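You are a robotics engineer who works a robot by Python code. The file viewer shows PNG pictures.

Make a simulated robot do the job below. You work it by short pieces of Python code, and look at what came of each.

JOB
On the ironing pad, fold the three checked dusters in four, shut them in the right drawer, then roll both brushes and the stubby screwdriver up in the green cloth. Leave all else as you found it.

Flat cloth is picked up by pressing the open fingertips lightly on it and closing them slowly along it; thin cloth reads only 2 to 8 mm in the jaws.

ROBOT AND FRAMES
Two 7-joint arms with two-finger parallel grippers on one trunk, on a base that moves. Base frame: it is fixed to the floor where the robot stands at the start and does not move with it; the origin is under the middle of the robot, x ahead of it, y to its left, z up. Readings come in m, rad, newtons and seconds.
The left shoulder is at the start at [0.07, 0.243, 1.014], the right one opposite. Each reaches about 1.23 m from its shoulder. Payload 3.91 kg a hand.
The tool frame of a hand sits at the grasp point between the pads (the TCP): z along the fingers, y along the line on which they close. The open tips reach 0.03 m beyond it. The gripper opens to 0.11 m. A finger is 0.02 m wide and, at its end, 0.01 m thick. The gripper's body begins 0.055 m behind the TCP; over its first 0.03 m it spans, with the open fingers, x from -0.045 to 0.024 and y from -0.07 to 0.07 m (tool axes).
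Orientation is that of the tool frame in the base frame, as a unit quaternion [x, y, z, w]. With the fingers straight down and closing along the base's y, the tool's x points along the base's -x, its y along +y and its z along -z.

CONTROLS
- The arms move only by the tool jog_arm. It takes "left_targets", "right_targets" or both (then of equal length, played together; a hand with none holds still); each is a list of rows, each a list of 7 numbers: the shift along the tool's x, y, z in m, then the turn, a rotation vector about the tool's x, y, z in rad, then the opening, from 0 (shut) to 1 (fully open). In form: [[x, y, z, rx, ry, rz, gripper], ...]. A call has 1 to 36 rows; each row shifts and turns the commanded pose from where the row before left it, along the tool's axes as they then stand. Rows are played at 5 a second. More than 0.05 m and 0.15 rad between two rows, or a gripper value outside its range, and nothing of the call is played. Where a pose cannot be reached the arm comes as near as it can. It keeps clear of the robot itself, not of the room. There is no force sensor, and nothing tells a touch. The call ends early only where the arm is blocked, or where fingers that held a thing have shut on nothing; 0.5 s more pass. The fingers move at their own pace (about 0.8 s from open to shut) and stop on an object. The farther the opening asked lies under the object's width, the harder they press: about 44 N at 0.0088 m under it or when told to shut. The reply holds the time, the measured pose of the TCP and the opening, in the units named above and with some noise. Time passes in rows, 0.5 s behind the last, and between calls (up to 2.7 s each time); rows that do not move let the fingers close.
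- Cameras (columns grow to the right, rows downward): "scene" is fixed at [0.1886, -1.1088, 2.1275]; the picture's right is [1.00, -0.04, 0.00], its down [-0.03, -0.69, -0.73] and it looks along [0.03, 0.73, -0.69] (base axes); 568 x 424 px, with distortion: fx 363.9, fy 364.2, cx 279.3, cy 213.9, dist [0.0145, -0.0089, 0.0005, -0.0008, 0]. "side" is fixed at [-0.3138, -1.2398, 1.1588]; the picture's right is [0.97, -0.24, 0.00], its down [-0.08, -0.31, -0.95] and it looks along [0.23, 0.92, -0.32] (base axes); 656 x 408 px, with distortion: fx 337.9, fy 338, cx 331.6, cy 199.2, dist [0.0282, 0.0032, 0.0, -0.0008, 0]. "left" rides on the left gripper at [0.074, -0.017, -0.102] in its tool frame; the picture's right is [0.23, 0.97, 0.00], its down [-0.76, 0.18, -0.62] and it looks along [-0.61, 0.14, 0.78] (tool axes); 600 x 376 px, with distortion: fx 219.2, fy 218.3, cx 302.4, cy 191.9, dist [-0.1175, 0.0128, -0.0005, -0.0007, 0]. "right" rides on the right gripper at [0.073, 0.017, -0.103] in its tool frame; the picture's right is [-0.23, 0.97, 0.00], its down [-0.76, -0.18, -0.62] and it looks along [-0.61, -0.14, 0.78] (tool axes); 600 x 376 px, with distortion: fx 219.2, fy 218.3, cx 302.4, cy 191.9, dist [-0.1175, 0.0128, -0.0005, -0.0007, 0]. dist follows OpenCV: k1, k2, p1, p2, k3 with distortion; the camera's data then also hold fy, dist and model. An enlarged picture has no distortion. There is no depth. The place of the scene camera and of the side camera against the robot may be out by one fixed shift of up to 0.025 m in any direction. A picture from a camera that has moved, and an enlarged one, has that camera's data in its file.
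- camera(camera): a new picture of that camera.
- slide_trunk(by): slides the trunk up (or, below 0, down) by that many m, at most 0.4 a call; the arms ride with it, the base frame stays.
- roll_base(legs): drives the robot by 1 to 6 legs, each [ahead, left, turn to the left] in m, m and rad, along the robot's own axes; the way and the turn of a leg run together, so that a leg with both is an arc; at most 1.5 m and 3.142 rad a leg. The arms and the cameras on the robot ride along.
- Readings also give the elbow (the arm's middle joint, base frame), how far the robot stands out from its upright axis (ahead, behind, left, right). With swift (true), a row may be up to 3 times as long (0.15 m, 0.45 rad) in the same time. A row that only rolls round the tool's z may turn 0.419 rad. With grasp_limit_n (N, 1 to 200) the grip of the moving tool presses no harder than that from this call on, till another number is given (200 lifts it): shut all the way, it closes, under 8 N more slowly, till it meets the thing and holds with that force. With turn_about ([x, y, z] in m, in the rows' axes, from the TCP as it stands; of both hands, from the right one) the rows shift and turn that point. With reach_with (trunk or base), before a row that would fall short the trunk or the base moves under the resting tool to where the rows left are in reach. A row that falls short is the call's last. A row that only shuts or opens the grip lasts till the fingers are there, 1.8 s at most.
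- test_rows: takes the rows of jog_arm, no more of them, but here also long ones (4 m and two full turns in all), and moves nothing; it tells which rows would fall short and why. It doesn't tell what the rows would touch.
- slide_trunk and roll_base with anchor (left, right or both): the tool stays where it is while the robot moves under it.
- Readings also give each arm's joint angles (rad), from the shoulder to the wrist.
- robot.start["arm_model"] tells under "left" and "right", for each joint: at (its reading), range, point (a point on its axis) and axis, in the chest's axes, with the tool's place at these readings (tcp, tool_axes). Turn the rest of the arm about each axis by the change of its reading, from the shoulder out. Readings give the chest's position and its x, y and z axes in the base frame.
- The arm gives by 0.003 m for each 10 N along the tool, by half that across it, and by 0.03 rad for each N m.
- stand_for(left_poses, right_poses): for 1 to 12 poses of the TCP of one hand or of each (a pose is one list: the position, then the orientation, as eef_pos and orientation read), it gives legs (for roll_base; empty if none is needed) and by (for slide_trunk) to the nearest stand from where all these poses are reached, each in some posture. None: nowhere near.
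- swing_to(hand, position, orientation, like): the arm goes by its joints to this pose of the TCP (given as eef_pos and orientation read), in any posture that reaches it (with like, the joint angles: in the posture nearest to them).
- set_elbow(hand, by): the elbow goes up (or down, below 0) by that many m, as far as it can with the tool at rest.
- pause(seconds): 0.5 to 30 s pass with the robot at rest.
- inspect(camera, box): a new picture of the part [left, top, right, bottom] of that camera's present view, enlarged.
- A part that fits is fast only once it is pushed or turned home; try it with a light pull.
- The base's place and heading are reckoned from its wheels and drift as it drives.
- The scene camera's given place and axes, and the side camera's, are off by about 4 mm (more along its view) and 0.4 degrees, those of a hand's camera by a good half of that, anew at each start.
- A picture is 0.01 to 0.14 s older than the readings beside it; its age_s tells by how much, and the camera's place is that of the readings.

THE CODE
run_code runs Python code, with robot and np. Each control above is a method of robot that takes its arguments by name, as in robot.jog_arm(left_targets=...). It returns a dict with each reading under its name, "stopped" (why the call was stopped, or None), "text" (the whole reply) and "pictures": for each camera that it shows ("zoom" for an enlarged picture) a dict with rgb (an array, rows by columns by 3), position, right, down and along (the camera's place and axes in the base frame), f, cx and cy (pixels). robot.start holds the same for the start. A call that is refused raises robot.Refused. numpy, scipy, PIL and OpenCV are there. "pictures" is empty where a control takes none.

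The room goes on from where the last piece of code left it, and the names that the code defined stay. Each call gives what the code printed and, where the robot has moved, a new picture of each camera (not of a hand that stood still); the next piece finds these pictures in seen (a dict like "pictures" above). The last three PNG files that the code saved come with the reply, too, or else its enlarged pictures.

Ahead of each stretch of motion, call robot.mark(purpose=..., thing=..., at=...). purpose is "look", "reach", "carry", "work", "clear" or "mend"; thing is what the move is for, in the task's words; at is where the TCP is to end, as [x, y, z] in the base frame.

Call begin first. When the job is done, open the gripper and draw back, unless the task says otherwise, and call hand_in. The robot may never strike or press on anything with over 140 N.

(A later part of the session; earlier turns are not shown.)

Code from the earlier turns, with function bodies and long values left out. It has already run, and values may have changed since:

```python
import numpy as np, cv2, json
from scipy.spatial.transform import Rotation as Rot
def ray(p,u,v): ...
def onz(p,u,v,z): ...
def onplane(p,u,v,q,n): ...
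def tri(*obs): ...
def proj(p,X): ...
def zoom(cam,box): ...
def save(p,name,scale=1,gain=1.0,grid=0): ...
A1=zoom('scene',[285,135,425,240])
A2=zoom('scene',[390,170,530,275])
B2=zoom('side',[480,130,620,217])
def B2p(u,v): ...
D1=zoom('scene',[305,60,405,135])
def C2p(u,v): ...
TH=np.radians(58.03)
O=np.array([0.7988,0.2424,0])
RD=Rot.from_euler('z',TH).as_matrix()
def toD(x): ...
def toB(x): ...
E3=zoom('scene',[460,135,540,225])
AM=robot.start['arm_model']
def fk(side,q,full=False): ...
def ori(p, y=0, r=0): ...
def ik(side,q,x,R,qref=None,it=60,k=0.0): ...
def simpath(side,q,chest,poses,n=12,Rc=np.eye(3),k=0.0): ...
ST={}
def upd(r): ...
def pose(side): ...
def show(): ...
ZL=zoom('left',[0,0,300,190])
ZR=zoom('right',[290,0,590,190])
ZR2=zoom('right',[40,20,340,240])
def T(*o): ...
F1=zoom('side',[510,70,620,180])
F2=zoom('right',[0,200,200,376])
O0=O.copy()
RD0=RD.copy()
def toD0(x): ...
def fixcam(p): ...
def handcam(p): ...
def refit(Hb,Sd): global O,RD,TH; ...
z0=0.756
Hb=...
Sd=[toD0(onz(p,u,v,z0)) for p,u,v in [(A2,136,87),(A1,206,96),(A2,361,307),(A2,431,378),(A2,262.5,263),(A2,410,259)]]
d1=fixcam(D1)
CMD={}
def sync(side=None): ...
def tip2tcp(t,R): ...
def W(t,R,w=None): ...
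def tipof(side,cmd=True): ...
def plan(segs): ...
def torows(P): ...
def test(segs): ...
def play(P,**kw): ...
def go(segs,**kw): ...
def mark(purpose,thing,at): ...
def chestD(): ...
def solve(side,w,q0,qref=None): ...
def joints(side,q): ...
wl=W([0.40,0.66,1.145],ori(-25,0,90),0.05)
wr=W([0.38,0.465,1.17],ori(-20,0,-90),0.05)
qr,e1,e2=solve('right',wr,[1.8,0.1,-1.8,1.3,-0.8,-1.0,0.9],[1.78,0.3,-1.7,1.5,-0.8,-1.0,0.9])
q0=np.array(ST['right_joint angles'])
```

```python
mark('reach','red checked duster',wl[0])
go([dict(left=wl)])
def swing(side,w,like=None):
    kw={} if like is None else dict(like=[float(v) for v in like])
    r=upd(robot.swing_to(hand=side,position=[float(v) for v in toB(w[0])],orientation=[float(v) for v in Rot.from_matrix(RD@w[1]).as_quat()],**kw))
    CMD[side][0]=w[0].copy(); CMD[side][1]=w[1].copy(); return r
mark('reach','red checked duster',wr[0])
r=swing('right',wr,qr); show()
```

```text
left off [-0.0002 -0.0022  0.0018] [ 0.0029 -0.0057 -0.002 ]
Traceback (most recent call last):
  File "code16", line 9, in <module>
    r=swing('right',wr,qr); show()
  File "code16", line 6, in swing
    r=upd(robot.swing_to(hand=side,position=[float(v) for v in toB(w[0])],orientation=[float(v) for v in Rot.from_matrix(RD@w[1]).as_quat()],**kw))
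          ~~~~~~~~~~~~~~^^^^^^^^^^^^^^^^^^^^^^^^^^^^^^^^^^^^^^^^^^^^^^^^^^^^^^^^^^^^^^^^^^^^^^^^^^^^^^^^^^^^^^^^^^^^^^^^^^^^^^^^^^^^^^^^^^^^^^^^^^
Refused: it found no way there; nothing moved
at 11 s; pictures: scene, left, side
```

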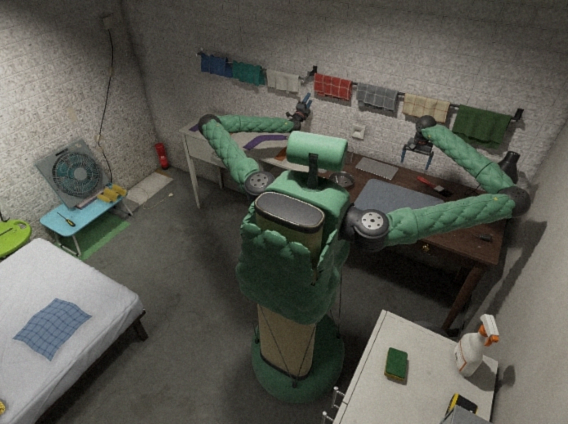

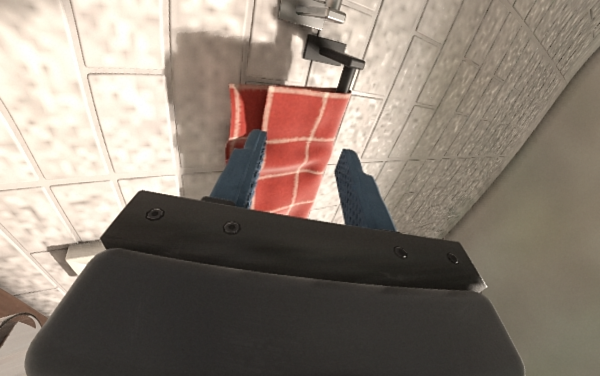

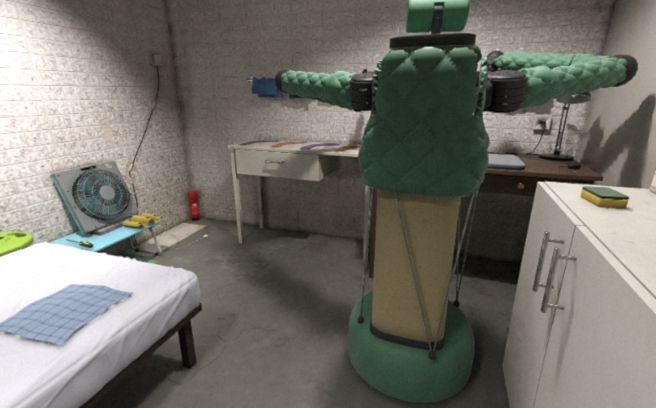

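```python
show()
wm=W([0.33,0.30,1.17],ori(-12,5,-90))
qr,e1,e2=solve('right',wm,[1.8,0.1,-1.8,1.3,-0.8,-1.0,0.9],[1.78,0.3,-1.7,1.5,-0.8,-1.0,0.9]); print(qr,e1,e2)
for t in np.linspace(0,1,7):
    e,w,x,R=joints('right',q0+(qr-q0)*t); print(np.round(e,2),np.round(w,2),np.round(x,2),np.round(R[:,2],2))
mark('reach','red checked duster',wm[0])
r=swing('right',wm,qr); show()
wr=W([0.40,0.465,1.145],ori(-25,0,-90),0.05)
test([dict(right=wr)])
```

```text
l tcp [0.3726 0.6578 1.1341] z [ 0.9  -0.    0.43] x [0. 1. 0.] w 0.0499 elb [-0.22  0.92  1.18] q [ 1.81  1.13 -2.02  1.82 -0.78 -0.94  0.75]
r tcp [ 0.1573 -0.0446  1.0854] z [-0. -0. -1.] x [-1.   -0.01  0.  ] w 0.11 elb [-0.13 -0.46  1.21] q [ 1.78  0.96 -1.54  1.99 -1.38  1.71 -2.1 ]
t 11.4 chest [-0.5279  0.2064  1.1331] head 0.7091817634480623
[ 1.8153  0.3763 -1.864   1.9105 -0.0948 -1.4649  0.2938] 3.6381250037349293e-16 5.784638227751795e-16
[-0.13 -0.45  1.21] [ 0.15 -0.04  1.28] [ 0.15 -0.04  1.09] [ 0.01 -0.   -1.  ]
[-0.09 -0.42  1.22] [0.16 0.01 1.26] [0.16 0.11 1.1 ] [ 0.01  0.49 -0.87]
[-0.06 -0.38  1.22] [0.16 0.07 1.24] [0.17 0.23 1.13] [ 0.05  0.84 -0.54]
[-0.03 -0.34  1.23] [0.15 0.13 1.21] [0.2  0.31 1.18] [ 0.22  0.96 -0.15]
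[ 0.   -0.29  1.24] [0.15 0.18 1.18] [0.24 0.34 1.21] [0.51 0.85 0.14]
[ 0.02 -0.25  1.24] [0.13 0.23 1.15] [0.29 0.33 1.2 ] [0.81 0.53 0.24]
[ 0.04 -0.2   1.25] [0.12 0.28 1.12] [0.3  0.3  1.16] [0.97 0.09 0.21]
Traceback (most recent call last):
  File "code17", line 8, in <module>
    r=swing('right',wm,qr); show()
  File "code16", line 6, in swing
    r=upd(robot.swing_to(hand=side,position=[float(v) for v in toB(w[0])],orientation=[float(v) for v in Rot.from_matrix(RD@w[1]).as_quat()],**kw))
          ~~~~~~~~~~~~~~^^^^^^^^^^^^^^^^^^^^^^^^^^^^^^^^^^^^^^^^^^^^^^^^^^^^^^^^^^^^^^^^^^^^^^^^^^^^^^^^^^^^^^^^^^^^^^^^^^^^^^^^^^^^^^^^^^^^^^^^^^
Refused: it found no way there; nothing moved
at 11 s; pictures: scene, side
```

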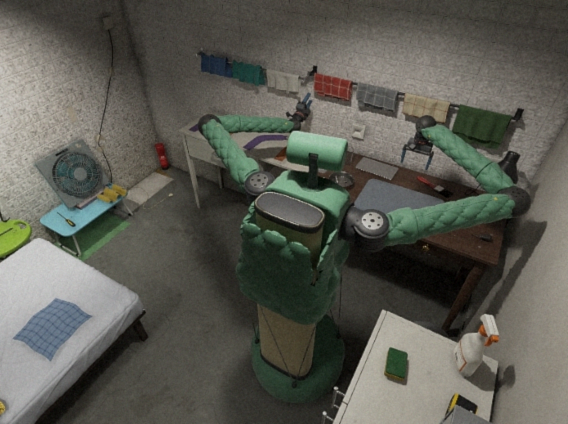

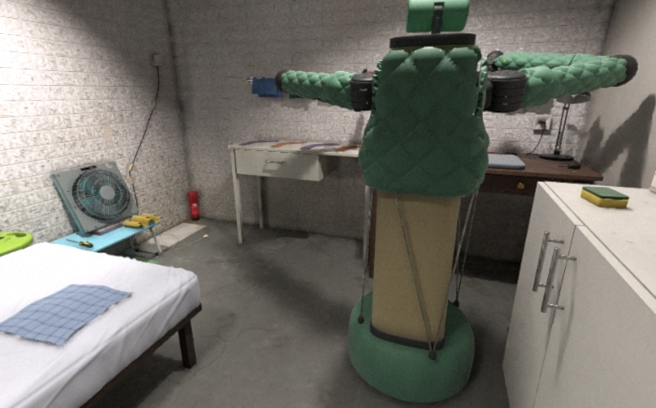

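```python
wr=W([0.40,0.465,1.145],ori(-25,0,-90),0.05)
test([dict(right=wr)])
def jointpath(side,q1,w,n):
    q0=np.array(ST[side+'_joint angles']); x0=joints(side,q0)[2]; d0=CMD[side][0]-x0; L=[]
    dR=CMD[side][1]@joints(side,q0)[3].T; rv=Rot.from_matrix(dR).as_rotvec()
    for t in np.linspace(0,1,n+1)[1:]:
        e,wr_,x,R=joints(side,q0+(q1-q0)*t); L.append([x+d0*(1-t),Rot.from_rotvec(rv*(1-t)).as_matrix()@R,CMD[side][2]+(w[2]-CMD[side][2])*t])
    return {side:L}
qr,e1,e2=solve('right',wr,[1.8,0.1,-1.8,1.3,-0.8,-1.0,0.9],[1.78,0.3,-1.7,1.5,-0.8,-1.0,0.9]); print(qr)
P=jointpath('right',qr,wr,34); rows=torows(P); a=np.array(rows['right_targets']); print(np.linalg.norm(a[:,:3],axis=1).max(),np.linalg.norm(a[:,3:6],axis=1).max())
r=robot.test_rows(**rows); print(r['text']); print(r.keys())
```

```text
rows 17
every row is in reach
[ 1.6111  0.0274 -1.7788  1.4207 -0.3925 -1.4941  0.2572]
0.03170624459002875 0.12908784833404566
right hand would fall short: row 28, 29, 30, 31, 32, 33, 34 (row 28: the arm would meet the robot's body; short by 0.005 m and 0.122 rad; another posture of the arm reaches the last pose; with reach_with the robot looks for a place from which the rows are in reach)
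dict_keys(['stopped', 'text', 'right hand would fall short', 'pictures'])
at 11 s; pictures: scene, side
```

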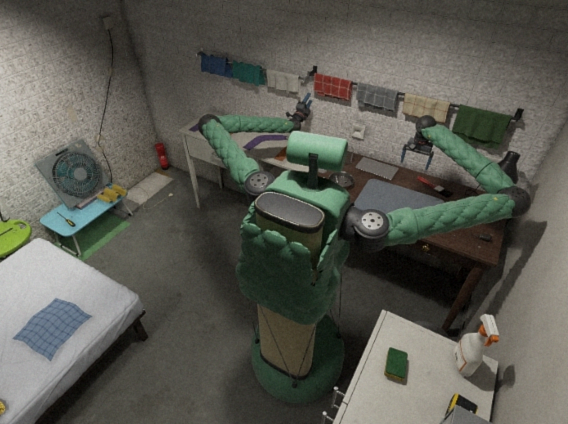

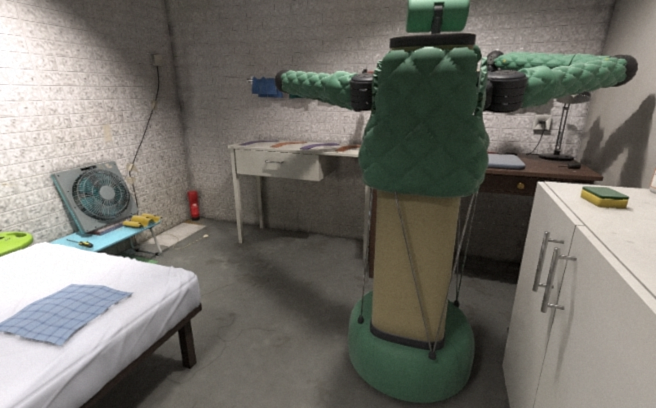

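```python
def testlong(segs):
    sides=[s for s in('left','right') if any(s in g for g in segs)]
    P={s:[] for s in sides}
    for s in sides:
        c=CMD[s]
        for g in segs:
            w=g.get(s,c); c=[w[0],w[1],c[2] if w[2] is None else w[2]]; P[s].append(c)
    try: print(robot.test_rows(**torows(P))['text'])
    except robot.Refused as e: print('refused',e)
def both(a,lc,z,p,w=None,h=0.097,rr=-90,**kw):
    return dict(left=W([a,lc+h,z],ori(p,0,90),w),right=W([a,lc-h,z],ori(p,0,rr),w),**kw)
for rr in (-90,90):
    print('roll',rr)
    testlong([both(0.40,0.562,1.145,-25,0.05,rr=rr),both(0.49,0.562,1.16,-28,0.0,rr=rr),both(0.36,0.562,1.40,10,rr=rr),both(0.15,0.05,1.1,50,rr=rr),both(0.3,0.05,0.88,60,rr=rr),both(0.08,0.05,0.785,50,rr=rr),both(0.4,0.30,1.145,-30,rr=rr),both(0.49,0.30,1.16,-30,rr=rr),both(0.4,0.03,1.145,-30,rr=rr),both(0.49,0.03,1.16,-30,rr=rr)])
```

```text
roll -90
left hand would fall short: row 9, 10 (row 9: the arm would meet the other arm; short by 0.056 m and 0.0 rad; another posture of the arm reaches the last pose; with reach_with the robot looks for a place from which the rows are in reach)
right hand would fall short: row 4, 5, 6, 7, 8, 9, 10 (row 4: joint 3, 7 at its end (1 is at the shoulder); short by 0.107 m and 0.122 rad; another posture of the arm reaches the last pose; with reach_with the robot looks for a place from which the rows are in reach)
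roll 90
left hand would fall short: row 9, 10 (row 9: the arm would meet the other arm; short by 0.056 m and 0.0 rad; another posture of the arm reaches the last pose; with reach_with the robot looks for a place from which the rows are in reach)
right hand would fall short: row 1, 2, 3, 7, 8, 9, 10 (row 1: joint 5 at its end (1 is at the shoulder); short by 0.195 m and 0.82 rad; another posture of the arm reaches the last pose; with reach_with the robot looks for a place from which the rows are in reach)
at 11 s; pictures: scene, side
```

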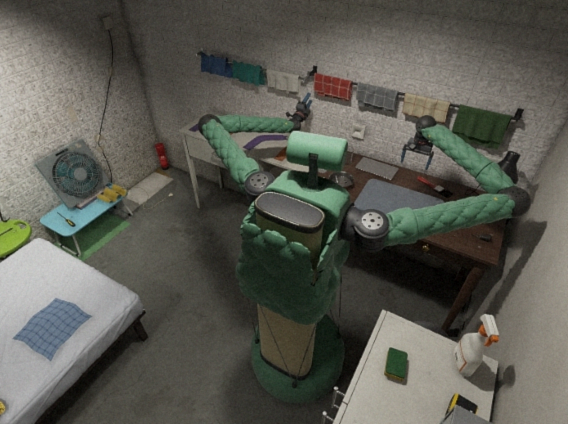

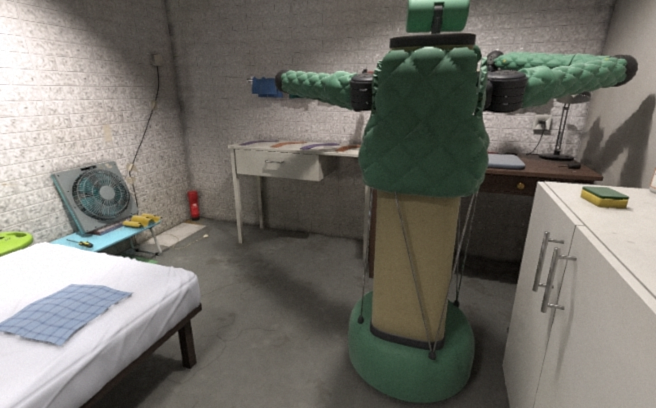

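```python
def oriy(p,inw,side):
    # closing direction in the ahead/up plane, camera outward, fingers turned inward by inw about the closing axis
    R=ori(p,0,90 if side=='left' else -90)
    return R@Rot.from_euler('y',-inw,degrees=True).as_matrix()
print(oriy(0,20,'left')[:,2],oriy(0,20,'right')[:,2])
for inw in (0,10,20,30,45):
    w=W([0.40,0.465,1.145],oriy(-25,inw,'right'),0.05)
    qr,e1,e2=solve('right',w,[1.8,0.1,-1.8,1.3,-0.8,-1.0,0.9],[1.78,0.3,-1.7,1.5,-0.8,-1.0,0.9])
    r=robot.test_rows(**torows(jointpath('right',qr,w,34))); print(inw,np.round(qr,2),r['text'])
```

```text
[ 0.9397 -0.342   0.    ] [0.9397 0.342  0.    ]
0 [ 1.61  0.03 -1.78  1.42 -0.39 -1.49  0.26] right hand would fall short: row 28, 29, 30, 31, 32, 33, 34 (row 28: the arm would meet the robot's body; short by 0.005 m and 0.122 rad; another posture of the arm reaches the last pose; with reach_with the robot looks for a place from which the rows are in reach)
10 [ 1.66  0.09 -1.84  1.48 -0.41 -1.34  0.31] right hand would fall short: row 29, 30, 31, 32, 33, 34 (row 29: the arm would meet the robot's body; short by 0.004 m and 0.087 rad; another posture of the arm reaches the last pose; with reach_with the robot looks for a place from which the rows are in reach)
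20 [ 1.71  0.14 -1.89  1.52 -0.45 -1.18  0.39] right hand would fall short: row 31, 32, 33, 34 (row 31: the arm would meet the robot's body; short by 0.004 m and 0.087 rad; another posture of the arm reaches the last pose; with reach_with the robot looks for a place from which the rows are in reach)
30 [ 1.75  0.18 -1.94  1.54 -0.54 -1.01  0.49] right hand would fall short: row 33, 34 (row 33: the arm would meet the robot's body; short by 0.002 m and 0.052 rad; another posture of the arm reaches the last pose; with reach_with the robot looks for a place from which the rows are in reach)
45 [ 1.79  0.23 -1.98  1.52 -0.78 -0.74  0.71] every row is in reach
at 11 s; pictures: scene, side
```

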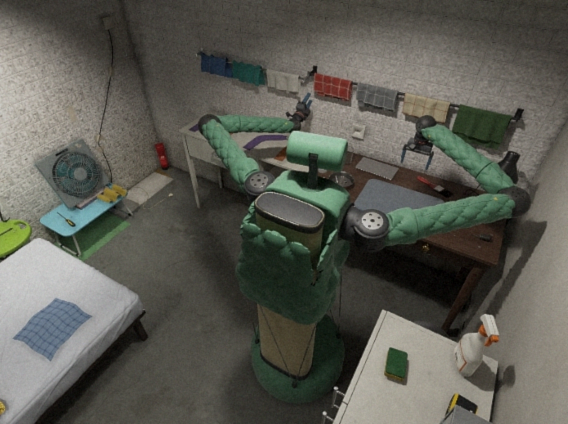

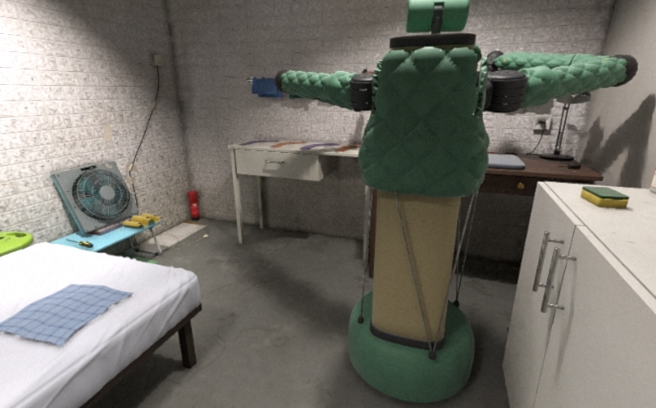

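```python
def both(a,lc,z,p,w=None,h=0.097,yl=30,yr=35,dz=0,**kw):
    return dict(left=W([a,lc+h,z-dz],oriy(p,yl,'left'),w),right=W([a,lc-h,z-dz],oriy(p,yr,'right'),w),**kw)
def tryseq(yl,yr,dz):
    k=dict(yl=yl,yr=yr,dz=dz)
    s0=both(0.40,0.562,1.145,-25,0.05,**k)
    qr,e1,e2=solve('right',s0['right'],[1.8,0.1,-1.8,1.3,-0.8,-1.0,0.9],[1.78,0.3,-1.7,1.5,-0.8,-1.0,0.9])
    pre=[dict(right=w,left=s0['left']) for w in jointpath('right',qr,s0['right'],14)['right']]
    print('yl',yl,'yr',yr,'dz',dz,np.round(qr,2))
    testlong(pre+[both(0.49,0.562,1.16,-28,0.0,**k),both(0.36,0.562,1.40,10,**k),both(0.15,0.05,1.1,60,**k),both(0.3,0.05,0.88,75,**k),both(0.08,0.05,0.785,65,**k),both(0.2,-0.13,0.785,70,**k),both(0.4,0.03,1.145,-30,**k),both(0.49,0.03,1.16,-30,**k)])
for yl,yr,dz in [(30,35,0),(40,40,0),(45,45,0),(30,35,0.15),(40,40,0.15),(30,35,0.25)]:
    tryseq(yl,yr,dz)
```

```text
yl 30 yr 35 dz 0 [ 1.77  0.2  -1.96  1.54 -0.6  -0.92  0.55]
left hand would fall short: row 16, 17, 18, 21, 22 (row 16: joint 3, 7 at its end (1 is at the shoulder); short by 0.055 m and 0.122 rad; another posture of the arm reaches the last pose; with reach_with the robot looks for a place from which the rows are in reach)
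right hand would fall short: row 16, 17, 18 (row 16: the arm would meet the robot's body; short by 0.207 m and 0.471 rad; another posture of the arm reaches the last pose; with reach_with the robot looks for a place from which the rows are in reach)
yl 40 yr 40 dz 0 [ 1.78  0.21 -1.97  1.54 -0.68 -0.83  0.62]
left hand would fall short: row 16, 17 (row 16: joint 3, 7 at its end (1 is at the shoulder); short by 0.062 m and 0.157 rad; another posture of the arm reaches the last pose; with reach_with the robot looks for a place from which the rows are in reach)
yl 45 yr 45 dz 0 [ 1.79  0.23 -1.98  1.52 -0.78 -0.74  0.71]
left hand would fall short: row 16, 17 (row 16: joint 3, 7 at its end (1 is at the shoulder); short by 0.067 m and 0.157 rad; another posture of the arm reaches the last pose; with reach_with the robot looks for a place from which the rows are in reach)
yl 30 yr 35 dz 0.15 [ 1.58  0.17 -2.    1.46 -0.79 -0.99  0.61]
left hand would fall short: row 16, 17, 21, 22 (row 16: joint 3, 7 at its end (1 is at the shoulder); short by 0.013 m and 0.035 rad; another posture of the arm reaches the last pose; with reach_with the robot looks for a place from which the rows are in reach)
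right hand would fall short: row 16, 17 (row 16: the arm would meet the robot's body; short by 0.191 m and 0.436 rad; another posture of the arm reaches the last pose; with reach_with the robot looks for a place from which the rows are in reach)
yl 40 yr 40 dz 0.15 [ 1.59  0.18 -2.01  1.46 -0.87 -0.91  0.68]
left hand would fall short: row 16, 17 (row 16: joint 3, 7 at its end (1 is at the shoulder); short by 0.019 m and 0.052 rad; another posture of the arm reaches the last pose; with reach_with the robot looks for a place from which the rows are in reach)
yl 30 yr 35 dz 0.25 [ 1.45  0.13 -2.03  1.36 -0.92 -1.03  0.68]
left hand would fall short: row 21, 22 (row 21: joint 5 at its end (1 is at the shoulder); short by 0.304 m and 1.309 rad; another posture of the arm reaches the last pose; with reach_with the robot looks for a place from which the rows are in reach)
at 11 s; pictures: scene, side
```

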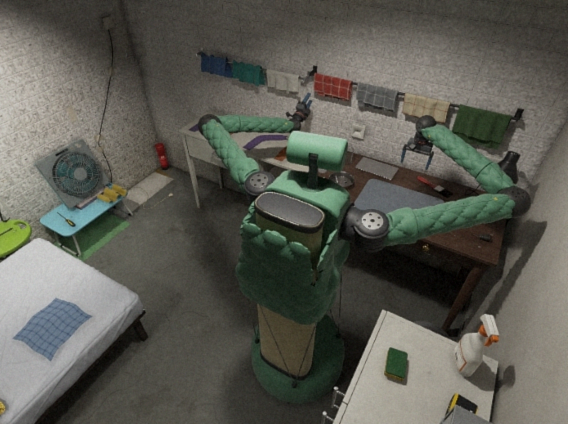

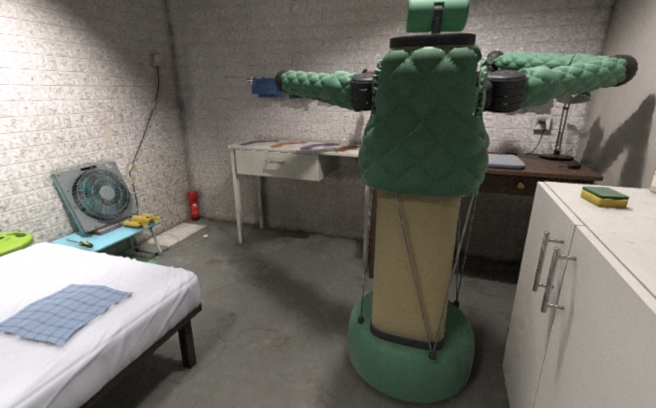

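```python
def simq(side,q,ws,c=None,Rc=None,k=0.0,qref=None,verbose=False,x0R0=None):
    if c is None: c,Rc=chestD()
    e,w,x0,R0_=(None,None)+tuple(fk(side,q)); out=[]; q=np.array(q,float)
    for w in ws:
        x=Rc.T@(w[0]-c); R=Rc.T@w[1]
        rv=Rot.from_matrix(R0_.T@R).as_rotvec(); n=max(1,int(np.ceil(max(np.linalg.norm(x-x0)/0.03,np.linalg.norm(rv)/0.08)))); seg=[]
        for i in range(1,n+1):
            q,e1,e2=ik(side,q,x0+(x-x0)*i/n,R0_@Rot.from_rotvec(rv*i/n).as_matrix(),qref=qref if k else None,k=k,it=10)
            seg.append(np.r_[q,e1,e2])
        out.append(np.array(seg)); x0,R0_=x,R
    return out
qs=[1.894,0.981,-1.658,1.827,1.785,-1.698,0.853]
for k in (0,0.02,0.1):
    print(k,np.round(simq('left',qs,[wl],k=k,qref=qs)[-1][-1],2))
print(np.round(ST['left_joint angles'],2))
```

```text
0 [ 1.79  1.11 -2.01  1.8  -0.78 -0.94  0.76  0.    0.  ]
0.02 [ 1.8   1.11 -2.02  1.8  -0.78 -0.94  0.76  0.    0.  ]
0.1 [ 1.81  1.11 -2.03  1.8  -0.78 -0.94  0.77  0.    0.  ]
[ 1.81  1.13 -2.02  1.82 -0.78 -0.94  0.75]
at 11 s; pictures: none, as the robot has not moved
```

```python
def report(side,q,ws,names,c=None,Rc=None):
    if c is None: c,Rc=chestD()
    out=simq(side,q,ws,c,Rc); rg=np.array(AM[side]['range'])
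    for nme,s in zip(names,out):
        Q=s[:,:7]; marg=np.minimum(Q-rg[:,0],rg[:,1]-Q).min(0); j=marg.argmin()
        j7=np.where(Q[:,5]<0,Q[:,6],(Q[:,6]+2*np.pi)%(2*np.pi)-np.pi)
        cam=np.maximum(0.88-np.abs(Q[:,5]),np.abs(j7)-0.62).min()
        Ps=np.array([Rc@fk(side,qq,True)[2][3]+c for qq in Q]); P=fk(side,Q[-1],True)[2]
        print(side[0],nme.ljust(6),np.round(Q[-1],2),'lim j%d %.2f'%(j+1,marg[j]),'cam %.2f'%cam,'min|j6| %.2f'%np.abs(Q[:,5]).min(),'err %.3f'%s[:,7].max(),'elb',np.round(Ps[-1],2),'minl %.2f'%Ps[:,1].min(),'wr',np.round(Rc@P[5]+c,2))
    return out[-1][-1,:7]
c,Rc=chestD()
for dz in (0,0.2):
  c2=c+[0,0,dz]; print('chest',c2)
  k=dict(yl=22,yr=38)
  seq=[('grasp',both(0.49,0.562,1.16,-28,**k)),('up',both(0.40,0.562,1.38,-15,**k)),('mid',both(0.28,0.3,1.25,10,**k)),('hang',both(0.15,0.05,1.05,60,**k)),('lay',both(0.3,0.05,0.88,70,**k)),('fold',both(0.08,0.05,0.785,60,**k))]
  report('left',ST['left_joint angles'],[g['left'] for n,g in seq],[n for n,g in seq],c2,Rc)
  report('right',[1.78,0.21,-1.97,1.54,-0.68,-0.83,0.62],[g['right'] for n,g in seq],[n for n,g in seq],c2,Rc)
```

```text
chest [-0.5279  0.2064  1.1331]
l grasp  [ 1.78  0.99 -2.03  1.43 -1.48 -0.71  1.45] lim j3 0.54 cam 0.23 min|j6| 0.71 err 0.000 elb [-0.15  0.89  1.19] minl 0.89 wr [0.31 0.74 1.06]
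l up     [ 2.24  1.13 -2.09  1.66 -0.97 -0.18  1.13] lim j3 0.48 cam 0.64 min|j6| 0.18 err 0.000 elb [-0.26  0.93  1.28] minl 0.90 wr [0.2  0.74 1.33]
l mid    [ 2.61  0.78 -2.55  2.13  0.15 -0.52  0.6 ] lim j3 0.02 cam 0.36 min|j6| 0.22 err 0.010 elb [-0.24  0.82  1.46] minl 0.82 wr [0.08 0.48 1.29]
l hang   [ 2.65  0.09 -2.55  2.13  1.48 -0.13  0.31] lim j3 0.02 cam 0.36 min|j6| 0.13 err 0.034 elb [-0.19  0.48  1.59] minl 0.48 wr [0.04 0.21 1.23]
l lay    [ 2.09  0.24 -2.42  1.72  1.87 -0.38 -0.4 ] lim j3 0.02 cam 0.50 min|j6| 0.19 err 0.009 elb [0.   0.56 1.38] minl 0.50 wr [0.23 0.23 1.07]
l fold   [ 1.91  0.35 -2.32  2.23  0.58 -0.78  0.72] lim j3 0.02 cam 0.10 min|j6| 0.21 err 0.010 elb [0.03 0.61 1.28] minl 0.51 wr [-0.02  0.23  0.96]
r grasp  [ 1.74  0.14 -1.95  1.26 -0.83 -0.74  0.77] lim j2 0.54 cam 0.07 min|j6| 0.74 err 0.000 elb [ 0.07 -0.07  1.21] minl -0.10 wr [0.34 0.33 1.08]
r up     [ 2.13  0.2  -1.96  1.5  -0.12 -0.6   0.53] lim j2 0.56 cam 0.16 min|j6| 0.60 err 0.000 elb [-0.   -0.11  1.41] minl -0.11 wr [0.23 0.33 1.34]
r mid    [ 2.32  0.69 -2.18  2.06  0.16 -0.48  0.52] lim j3 0.39 cam 0.27 min|j6| 0.48 err 0.000 elb [-0.13 -0.35  1.42] minl -0.35 wr [0.11 0.07 1.28]
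r hang   [ 2.92  0.92 -2.55  2.33 -0.43  0.28  1.45] lim j3 0.02 cam 0.45 min|j6| 0.01 err 0.298 elb [-0.36 -0.45  1.46] minl -0.45 wr [-0.05 -0.07  1.38]
r lay    [ 1.99  0.91 -2.34  1.74 -0.73  0.53  1.68] lim j3 0.02 cam 0.61 min|j6| 0.44 err 0.077 elb [-0.13 -0.44  1.26] minl -0.49 wr [ 0.24 -0.18  1.04]
r fold   [ 1.99  1.21 -2.53  2.24 -1.93  0.23  2.53] lim j3 0.02 cam 0.65 min|j6| 0.21 err 0.019 elb [-0.25 -0.53  1.19] minl -0.53 wr [-0.01 -0.18  0.94]
chest [-0.5279  0.2064  1.3331]
l grasp  [ 1.57  0.9  -2.12  1.3  -1.5  -0.99  1.46] lim j3 0.44 cam 0.21 min|j6| 0.90 err 0.000 elb [-0.11  0.85  1.31] minl 0.85 wr [0.31 0.74 1.06]
l up     [ 1.97  1.18 -2.1   1.73 -1.23 -0.42  1.25] lim j3 0.44 cam 0.63 min|j6| 0.42 err 0.000 elb [-0.25  0.94  1.41] minl 0.87 wr [0.2  0.74 1.33]
l mid    [ 2.18  0.88 -2.42  2.17 -0.2  -0.73  0.63] lim j3 0.15 cam 0.15 min|j6| 0.42 err 0.000 elb [-0.16  0.85  1.52] minl 0.85 wr [0.08 0.48 1.29]
l hang   [ 2.12  0.27 -2.42  2.13  0.73 -0.54  0.71] lim j3 0.12 cam 0.13 min|j6| 0.54 err 0.000 elb [-0.01  0.57  1.59] minl 0.57 wr [0.05 0.23 1.23]
l lay    [ 1.91  0.05 -2.55  1.61  1.32 -0.11  0.19] lim j3 0.02 cam 0.39 min|j6| 0.11 err 0.084 elb [0.05 0.46 1.48] minl 0.46 wr [0.22 0.18 1.1 ]
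l fold   [ 1.44  0.4  -2.24  2.01  0.31 -0.85  0.6 ] lim j3 0.11 cam 0.03 min|j6| 0.31 err 0.000 elb [0.03 0.64 1.25] minl 0.54 wr [-0.02  0.23  0.96]
r grasp  [ 1.52  0.08 -2.04  1.13 -1.03 -0.88  0.89] lim j2 0.48 cam 0.04 min|j6| 0.84 err 0.000 elb [ 0.07 -0.04  1.29] minl -0.10 wr [0.34 0.33 1.08]
r up     [ 1.86  0.22 -1.94  1.57 -0.39 -0.76  0.55] lim j2 0.51 cam 0.08 min|j6| 0.76 err 0.000 elb [ 0.05 -0.12  1.47] minl -0.12 wr [0.23 0.33 1.34]
r mid    [ 1.92  0.73 -2.1   2.09 -0.2  -0.64  0.57] lim j4 0.42 cam 0.11 min|j6| 0.64 err 0.000 elb [-0.06 -0.37  1.46] minl -0.37 wr [0.11 0.07 1.28]
r hang   [ 2.46  0.94 -2.55  2.25  0.37  0.04  0.45] lim j3 0.02 cam 0.28 min|j6| 0.02 err 0.256 elb [-0.23 -0.46  1.57] minl -0.46 wr [ 0.05 -0.09  1.37]
r lay    [ 1.77  0.77 -2.48  1.6  -0.2   0.32  1.08] lim j3 0.02 cam 1.43 min|j6| 0.07 err 0.215 elb [-0.06 -0.39  1.39] minl -0.45 wr [ 0.24 -0.18  1.04]
r fold   [ 1.5   1.06 -2.38  2.   -0.41 -0.11  0.84] lim j3 0.08 cam 0.77 min|j6| 0.01 err 0.000 elb [-0.18 -0.49  1.29] minl -0.49 wr [-0.01 -0.18  0.94]
at 11 s; pictures: none, as the robot has not moved
```

```python
G1=zoom('left',[200,0,400,200]); save(G1,'g1.png',2,1.2,50)
G2=zoom('scene',[255,55,345,122]); save(G2,'g2.png',2,1.2,50)
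```

```text
at 11 s; pictures: g1.png, g2.png
```

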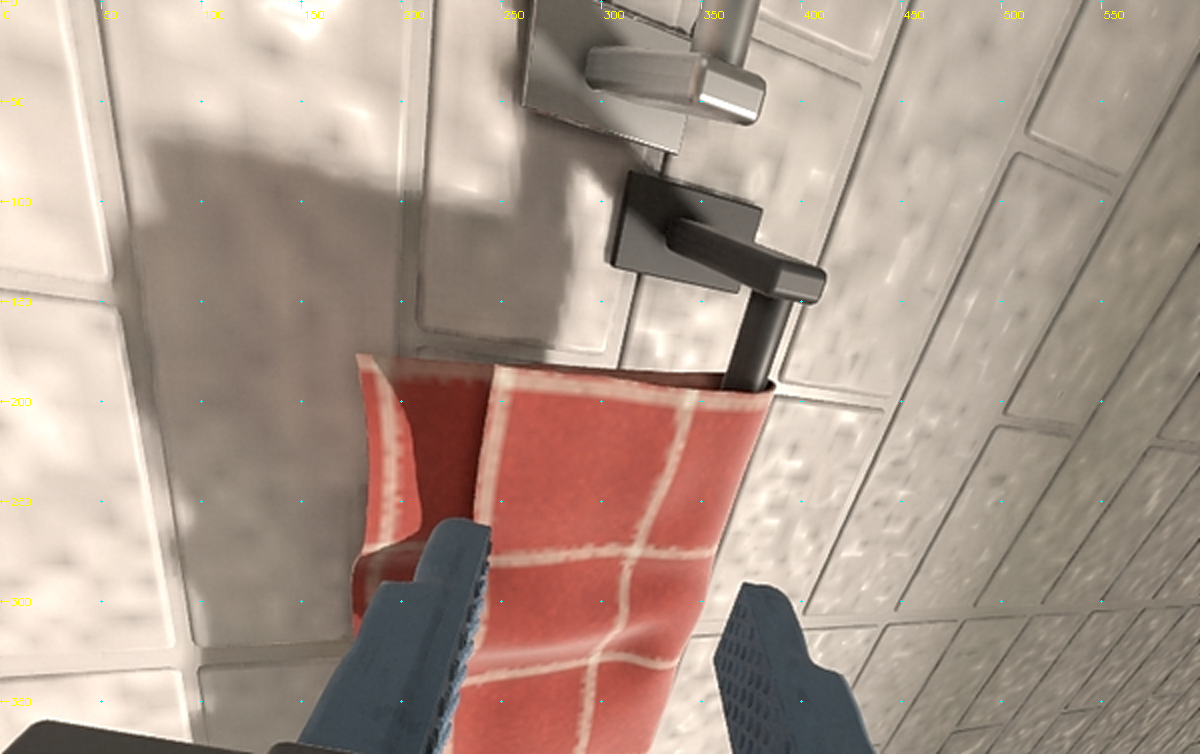

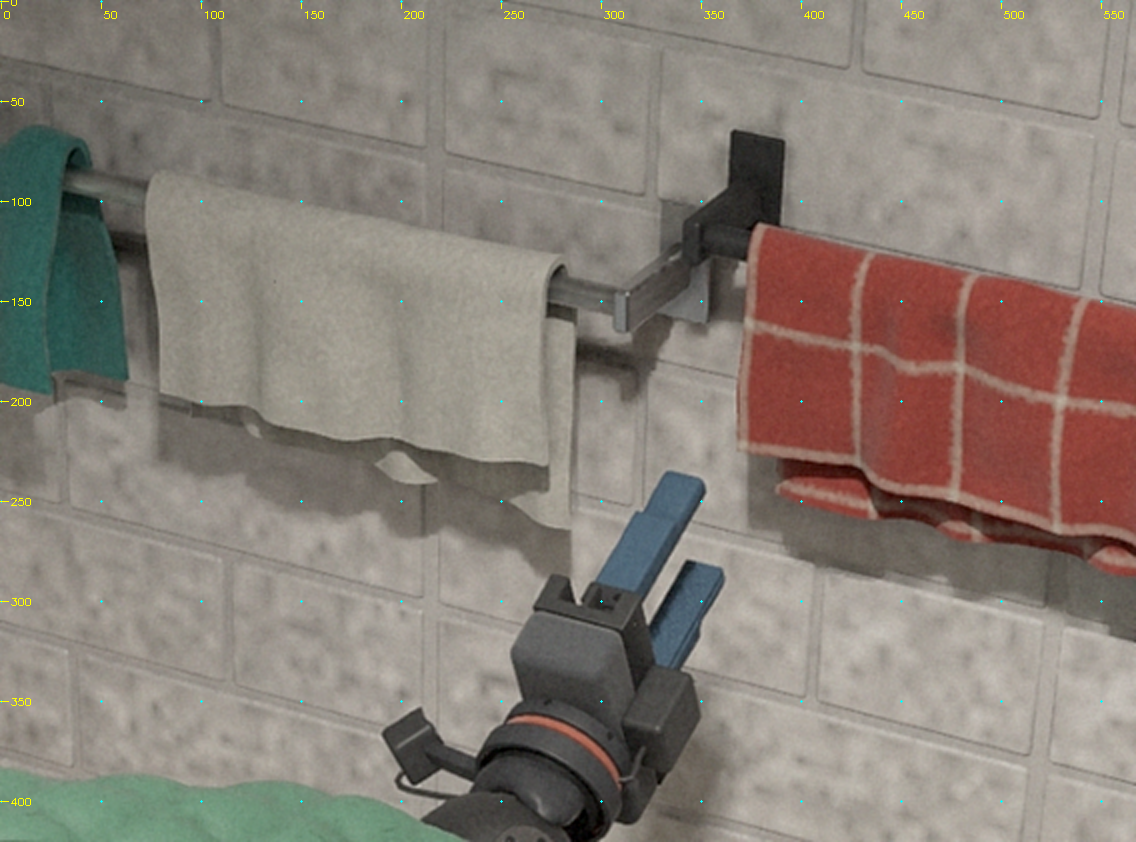

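```python
g1=handcam(G1); g2=fixcam(G2)
x,R=pose('left'); 
print('tips',proj(g2,[x+R@[0,s*0.03,0.03] for s in(1,-1)]),'seen (342,241),(352,284)')
print('front corner',tri((g1,247.5,182),(g2,368,225)))
print('cross1',tri((g1,316,276),(g2,427,174)))
print('cross2',tri((g1,297,327),(g2,479,184)))
print('back corner',tri((g1,179,177),(g2,388,245)))
print('black plate TL',tri((g1,380,104),(g2,366,65)))
print('black bracket tip',tri((g1,400,142),(g2,344,119)))
print('grey bracket tip',tri((g1,367,48),(g2,309,155)))
for aa in (0.45,0.46,0.47): print('white BR',onplane(g2,273,232,[aa,0,0],[1,0,0]))
```

```text
tips [[347.7717 238.7522]
 [356.3149 282.5989]] seen (342,241),(352,284)
front corner (array([0.4824, 0.6823, 1.1449]), [0.0015, 0.0015])
cross1 (array([0.487 , 0.6264, 1.2052]), [0.0005, 0.0005])
cross2 (array([0.4944, 0.5767, 1.2045]), [0.0014, 0.0014])
back corner (array([0.5115, 0.6727, 1.1155]), [0.002, 0.002])
black plate TL (array([0.5552, 0.728 , 1.2646]), [0.0007, 0.0007])
black bracket tip (array([0.4872, 0.7152, 1.2388]), [0.0003, 0.0003])
grey bracket tip (array([0.4844, 0.7492, 1.198 ]), [0.0001, 0.0001])
white BR [0.45   0.7674 1.13  ]
white BR [0.46   0.7724 1.1248]
white BR [0.47   0.7774 1.1196]
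at 11 s; pictures: none, as the robot has not moved
```

```python
s0=both(0.415,0.566,1.135,-27,0.05,h=0.105,yl=30,yr=38)
qr,e1,e2=solve('right',s0['right'],[1.8,0.1,-1.8,1.3,-0.8,-1.0,0.9],[1.78,0.3,-1.7,1.5,-0.8,-1.0,0.9]); print(qr)
P=jointpath('right',qr,s0['right'],30)
PL=plan([dict(left=list(CMD['left']),n=20),dict(left=s0['left'],n=10)]); P['left']=PL['left']
rows=torows(P); a=np.array(rows['right_targets']); print(np.linalg.norm(a[:,:3],axis=1).max(),np.linalg.norm(a[:,3:6],axis=1).max())
# clearance of hand and wrist over the bottle cap
def clear(Ls,pt):
    m=9
    for x,R,g in Ls:
        d=R.T@(np.array(pt)-x)
        for lo,hi in (([-0.01,-0.065,-0.055],[0.01,0.065,0.03]),([-0.05,-0.07,-0.24],[0.045,0.07,-0.055]),([0.04,-0.04,-0.14],[0.1,0.04,-0.08])):
            m=min(m,np.linalg.norm(d-np.clip(d,lo,hi)))
    return m
print('cap clearance',clear(P['right'],[0.26,0.486,0.98]),clear(P['left'],[0.26,0.486,0.98]))
t=robot.test_rows(**rows)['text']; print(t)
if 'every row' in t and clear(P['right'],[0.26,0.486,0.98])>0.04:
    mark('reach','red checked duster',s0['right'][0]); play(P); show()
```

```text
[ 1.7483  0.2036 -1.9659  1.4922 -0.7191 -0.8603  0.6207]
0.02819969487716856 0.12953696137178333
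cap clearance 0.09806189967441038 0.125662680122034
every row is in reach
STOPPED: stopped in row 28 (right hand): the arm was blocked; the commanded pose is now the measured one
time: 17.4
left_eef_pos: [0.4421, 0.9161, 1.1278]
left_orientation: [0.281, 0.459, 0.778, 0.323]
left_grip_width: 0.0499
left_joint angles: [1.812, 1.161, -2.026, 1.707, -1.286, -0.7, 1.171]
left_elbow: [-0.116, 0.552, 1.176]
right_eef_pos: [0.6432, 0.7721, 1.1172]
right_orientation: [-0.557, -0.334, -0.155, 0.745]
right_grip_width: 0.056
right_joint angles: [0.993, 0.154, -0.826, 1.585, -2.487, 0.382, 1.031]
right_elbow: [0.859, 0.171, 0.86]
left joints allow a turn about the tool's z of: [4.189, -1.745]
right joints allow a turn about the tool's z of: [1.745, -4.538]
trunk travel left (down, up): [-0.578, 0.362]
robot x, y, heading: [0.3181, -0.1103, 0.99]
stands out: [0.97, 0.27, 0.82, 0.38]
chest position: [0.3178, -0.098, 1.1324]
chest axes: [[0.5526, 0.8334, -0.0098], [-0.8334, 0.5526, -0.0039], [0.0021, 0.0103, 0.9999]]
stopped in row 28 (right hand): the arm was blocked; the commanded pose is now the measured one
right off [-0.0176 -0.0161 -0.0071] [-0.4402 -0.1743  0.09  ]
left off [-0.0086 -0.0123  0.0046] [-0.0899  0.0116  0.187 ]
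time: 17.4
left_eef_pos: [0.4421, 0.9161, 1.1278]
left_orientation: [0.281, 0.459, 0.778, 0.323]
left_grip_width: 0.0499
left_joint angles: [1.812, 1.161, -2.026, 1.707, -1.286, -0.7, 1.171]
left_elbow: [-0.116, 0.552, 1.176]
right_eef_pos: [0.6432, 0.7721, 1.1172]
right_orientation: [-0.557, -0.334, -0.155, 0.745]
right_grip_width: 0.056
right_joint angles: [0.993, 0.154, -0.826, 1.585, -2.487, 0.382, 1.031]
right_elbow: [0.859, 0.171, 0.86]
left joints allow a turn about the tool's z of: [4.189, -1.745]
right joints allow a turn about the tool's z of: [1.745, -4.538]
trunk travel left (down, up): [-0.578, 0.362]
robot x, y, heading: [0.3181, -0.1103, 0.99]
stands out: [0.97, 0.27, 0.82, 0.38]
chest position: [0.3178, -0.098, 1.1324]
chest axes: [[0.5526, 0.8334, -0.0098], [-0.8334, 0.5526, -0.0039], [0.0021, 0.0103, 0.9999]]
stopped in row 28 (right hand): the arm was blocked; the commanded pose is now the measured one
Traceback (most recent call last):
  File "code26", line 18, in <module>
    mark('reach','red checked duster',s0['right'][0]); play(P); show()
                                                       ~~~~^^^
  File "code15", line 52, in play
    print(r['text']); raise RuntimeError('move fell short')
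                      ^^^^^^^^^^^^^^^^^^^^^^^^^^^^^^^^^^^^^
RuntimeError: move fell short
at 17 s; pictures: scene, right, left, side
```

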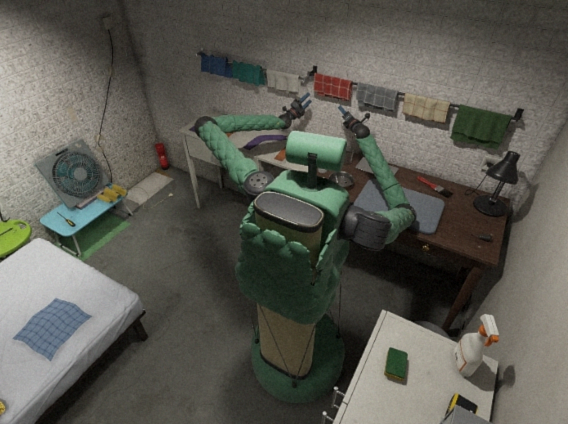

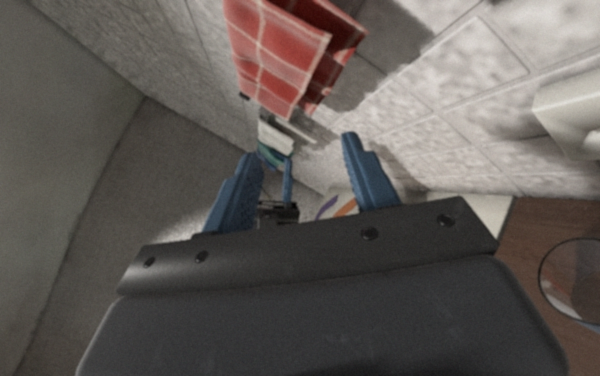

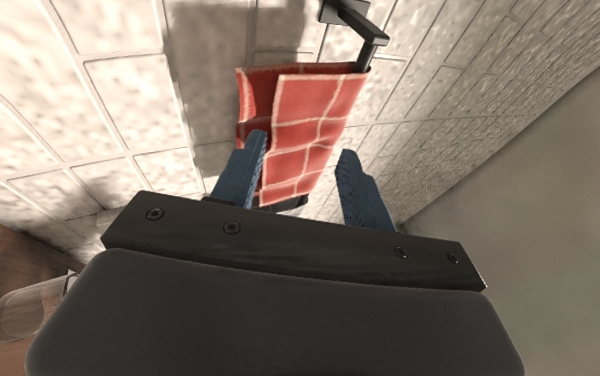

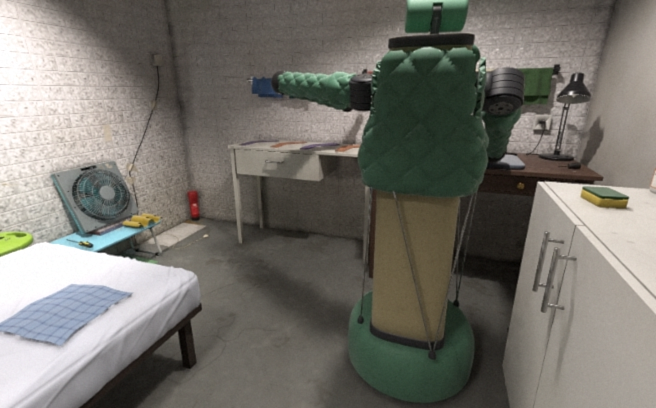

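```python
sync(); show()
H1=zoom('scene',[285,135,425,240]); H2=zoom('scene',[390,170,530,275]); H3=zoom('side',[480,130,620,217])
def diffim(a,b): 
    d=np.abs(cv2.GaussianBlur(a['rgb'],(5,5),0).astype(int)-cv2.GaussianBlur(b['rgb'],(5,5),0).astype(int)).sum(2); return np.clip(d*3,0,255).astype(np.uint8)[...,None].repeat(3,2)
save(np.vstack([np.hstack([H1['rgb'],H2['rgb']]),np.hstack([diffim(H1,A1),diffim(H2,A2)])]),'h.png',1,1.3)
save(np.hstack([H3['rgb'],diffim(H3,B2)]),'h3.png',1,1.1)
```

```text
l tcp [0.3833 0.6737 1.1278] z [ 0.85 -0.31  0.42] x [0.28 0.95 0.14] w 0.0499 elb [-0.23  0.93  1.18] q [ 1.81  1.16 -2.03  1.71 -1.29 -0.7   1.17]
r tcp [0.3763 0.4264 1.1172] z [0.59 0.79 0.16] x [ 0.52 -0.53  0.67] w 0.056 elb [-0.   -0.09  0.86] q [ 0.99  0.15 -0.83  1.58 -2.49  0.38  1.03]
t 17.4 chest [-0.527   0.2099  1.1324] head 0.7091817634480623
at 17 s; pictures: h.png, h3.png
```

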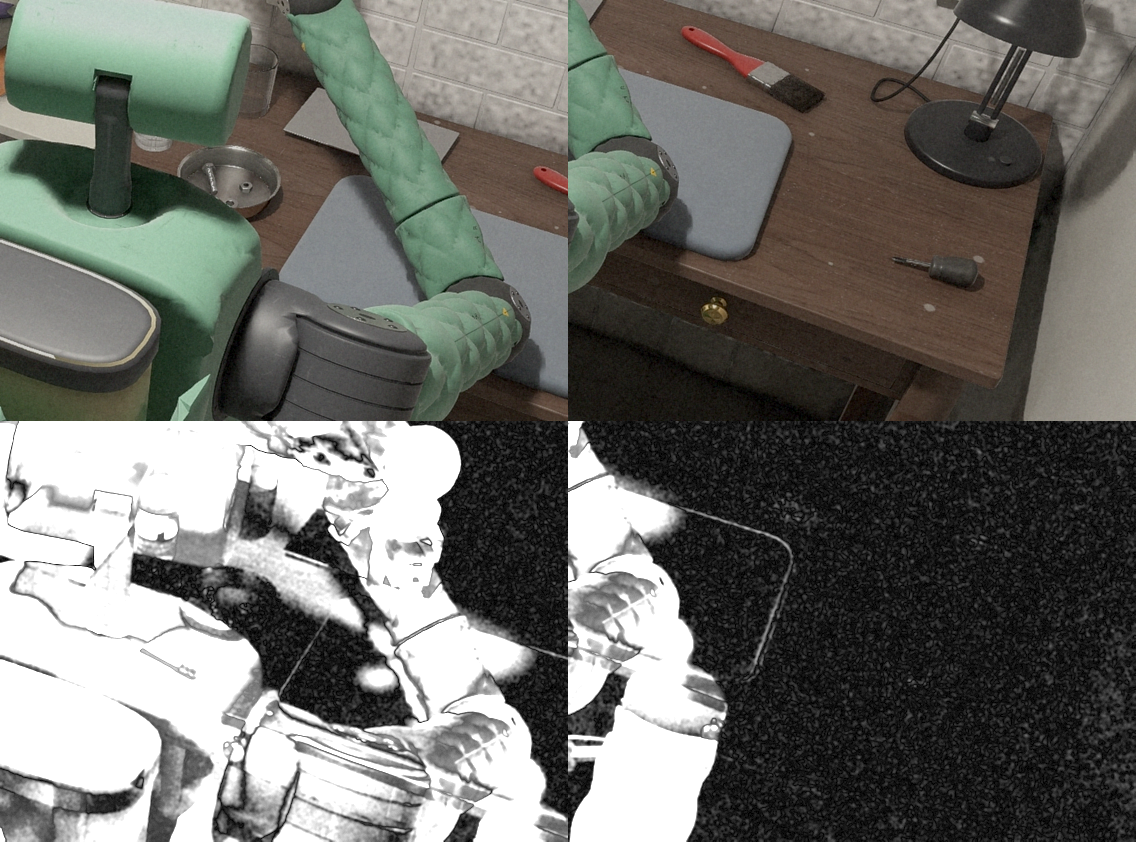

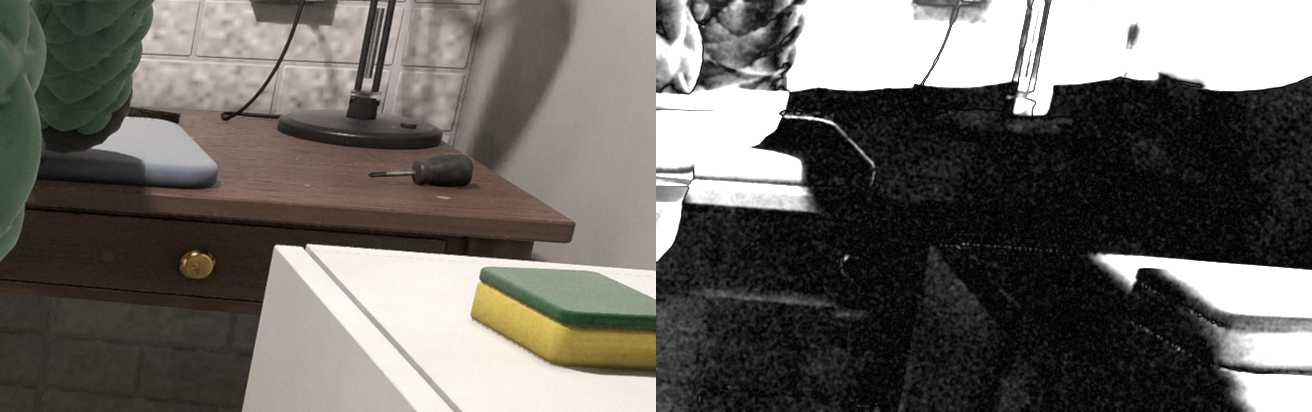

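```python
q0=np.array(ST['right_joint angles'])
qr,e1,e2=solve('right',s0['right'],[1.75,0.2,-1.97,1.5,-0.72,-0.86,0.62],[1.78,0.3,-1.9,1.5,-0.8,-1.0,0.9]); print(qr)
for t in np.linspace(0,1,11):
    e,w,x,R=joints('right',q0+(qr-q0)*t); print(np.round(e,2),np.round(w,2),np.round(x,3),np.round(R[:,2],2),np.round(R[:,0],2),'cap %.3f'%clear([[x,R,0]],[0.26,0.486,0.98]),'cam',np.round(x+R@[0.074,0.017,-0.103],2))
```

```text
[ 1.8022  0.1869 -2.0395  1.4994 -0.6975 -0.9013  0.6809]
[ 0.   -0.09  0.86] [0.26 0.28 1.1 ] [0.367 0.426 1.127] [0.59 0.79 0.16] [ 0.52 -0.52  0.68] cap 0.137 cam [0.36 0.3  1.15]
[ 0.02 -0.08  0.9 ] [0.24 0.31 1.1 ] [0.328 0.477 1.145] [0.46 0.86 0.22] [ 0.58 -0.47  0.66] cap 0.103 cam [0.34 0.35 1.16]
[ 0.04 -0.08  0.93] [0.23 0.34 1.11] [0.295 0.515 1.156] [0.35 0.9  0.26] [ 0.64 -0.43  0.63] cap 0.080 cam [0.32 0.39 1.16]
[ 0.05 -0.08  0.97] [0.22 0.37 1.1 ] [0.27  0.542 1.16 ] [0.27 0.92 0.3 ] [ 0.7 -0.4  0.6] cap 0.069 cam [0.3  0.42 1.16]
[ 0.06 -0.08  1.01] [0.21 0.39 1.1 ] [0.255 0.559 1.159] [0.23 0.92 0.33] [ 0.74 -0.38  0.55] cap 0.065 cam [0.3  0.44 1.15]
[ 0.07 -0.08  1.05] [0.21 0.39 1.09] [0.253 0.567 1.154] [0.24 0.91 0.35] [ 0.78 -0.39  0.49] cap 0.061 cam [0.3  0.45 1.14]
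[ 0.07 -0.09  1.08] [0.21 0.4  1.08] [0.263 0.565 1.146] [0.28 0.89 0.36] [ 0.79 -0.42  0.43] cap 0.053 cam [0.3  0.44 1.13]
[ 0.07 -0.09  1.12] [0.22 0.39 1.07] [0.284 0.553 1.138] [0.36 0.86 0.37] [ 0.79 -0.49  0.38] cap 0.042 cam [0.31 0.43 1.11]
[ 0.07 -0.09  1.16] [0.23 0.38 1.06] [0.315 0.529 1.13 ] [0.46 0.81 0.36] [ 0.75 -0.58  0.33] cap 0.033 cam [0.33 0.41 1.1 ]
[ 0.07 -0.09  1.2 ] [0.24 0.35 1.06] [0.353 0.493 1.124] [0.58 0.73 0.36] [ 0.67 -0.68  0.3 ] cap 0.052 cam [0.35 0.37 1.09]
[ 0.06 -0.1   1.24] [0.26 0.33 1.06] [0.394 0.443 1.124] [0.7  0.62 0.36] [ 0.55 -0.79  0.28] cap 0.098 cam [0.37 0.32 1.09]
at 17 s; pictures: none, as the robot has not moved
```

```python
def selfmotion(side,q,dzs):
    q=np.array(q,float); x,R=fk(side,q); c,Rc=chestD(); z0=joints(side,q)[0][2]; nprev=None; out=[]
    sg=np.sign(dzs); 
    for it in range(2000):
        xc,Rr,P,AX=fk(side,q,True); J=np.vstack([np.cross(AX,xc-P).T,AX.T]); n=np.linalg.svd(J)[2][-1]
        if nprev is None:
            if (joints(side,q+1e-3*n)[0][2]-z0)*sg<0: n=-n
        elif n@nprev<0: n=-n
        nprev=n; q=ik(side,q+0.02*n,x,R,it=3)[0]; e=joints(side,q)[0]; out.append(np.r_[q,e])
        if (e[2]-z0)*sg>=abs(dzs) or it>400: break
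    return np.array(out)
o=selfmotion('right',q0,0.38)
for r_ in o[::max(1,len(o)//14)]: print(np.round(r_,2))
print(np.round(o[-1],2))
```

```text
[ 1.    0.16 -0.83  1.59 -2.49  0.38  1.05  0.   -0.09  0.86]
[ 1.12  0.25 -1.02  1.59 -2.75  0.3   1.47  0.02 -0.13  0.92]
[ 1.16  0.27 -1.07  1.59 -2.84  0.28  1.62  0.03 -0.14  0.94]
[ 1.16  0.27 -1.07  1.59 -2.84  0.28  1.62  0.03 -0.14  0.94]
[ 1.16  0.27 -1.07  1.59 -2.84  0.28  1.62  0.03 -0.14  0.94]
[ 1.16  0.27 -1.07  1.59 -2.84  0.28  1.62  0.03 -0.14  0.94]
[ 1.16  0.27 -1.07  1.59 -2.84  0.28  1.62  0.03 -0.14  0.94]
[ 1.16  0.27 -1.07  1.59 -2.84  0.28  1.62  0.03 -0.14  0.94]
[ 1.16  0.27 -1.07  1.59 -2.84  0.28  1.62  0.03 -0.14  0.94]
[ 1.16  0.27 -1.07  1.59 -2.84  0.28  1.62  0.03 -0.14  0.94]
[ 1.16  0.27 -1.07  1.59 -2.84  0.28  1.62  0.03 -0.14  0.94]
[ 1.16  0.27 -1.07  1.59 -2.84  0.28  1.62  0.03 -0.14  0.94]
[ 1.16  0.27 -1.07  1.59 -2.84  0.28  1.62  0.03 -0.14  0.94]
[ 1.16  0.27 -1.07  1.59 -2.84  0.28  1.62  0.03 -0.14  0.94]
[ 1.16  0.27 -1.07  1.59 -2.84  0.28  1.62  0.03 -0.14  0.94]
[ 1.16  0.27 -1.07  1.59 -2.84  0.28  1.62  0.03 -0.14  0.94]
at 17 s; pictures: none, as the robot has not moved
```

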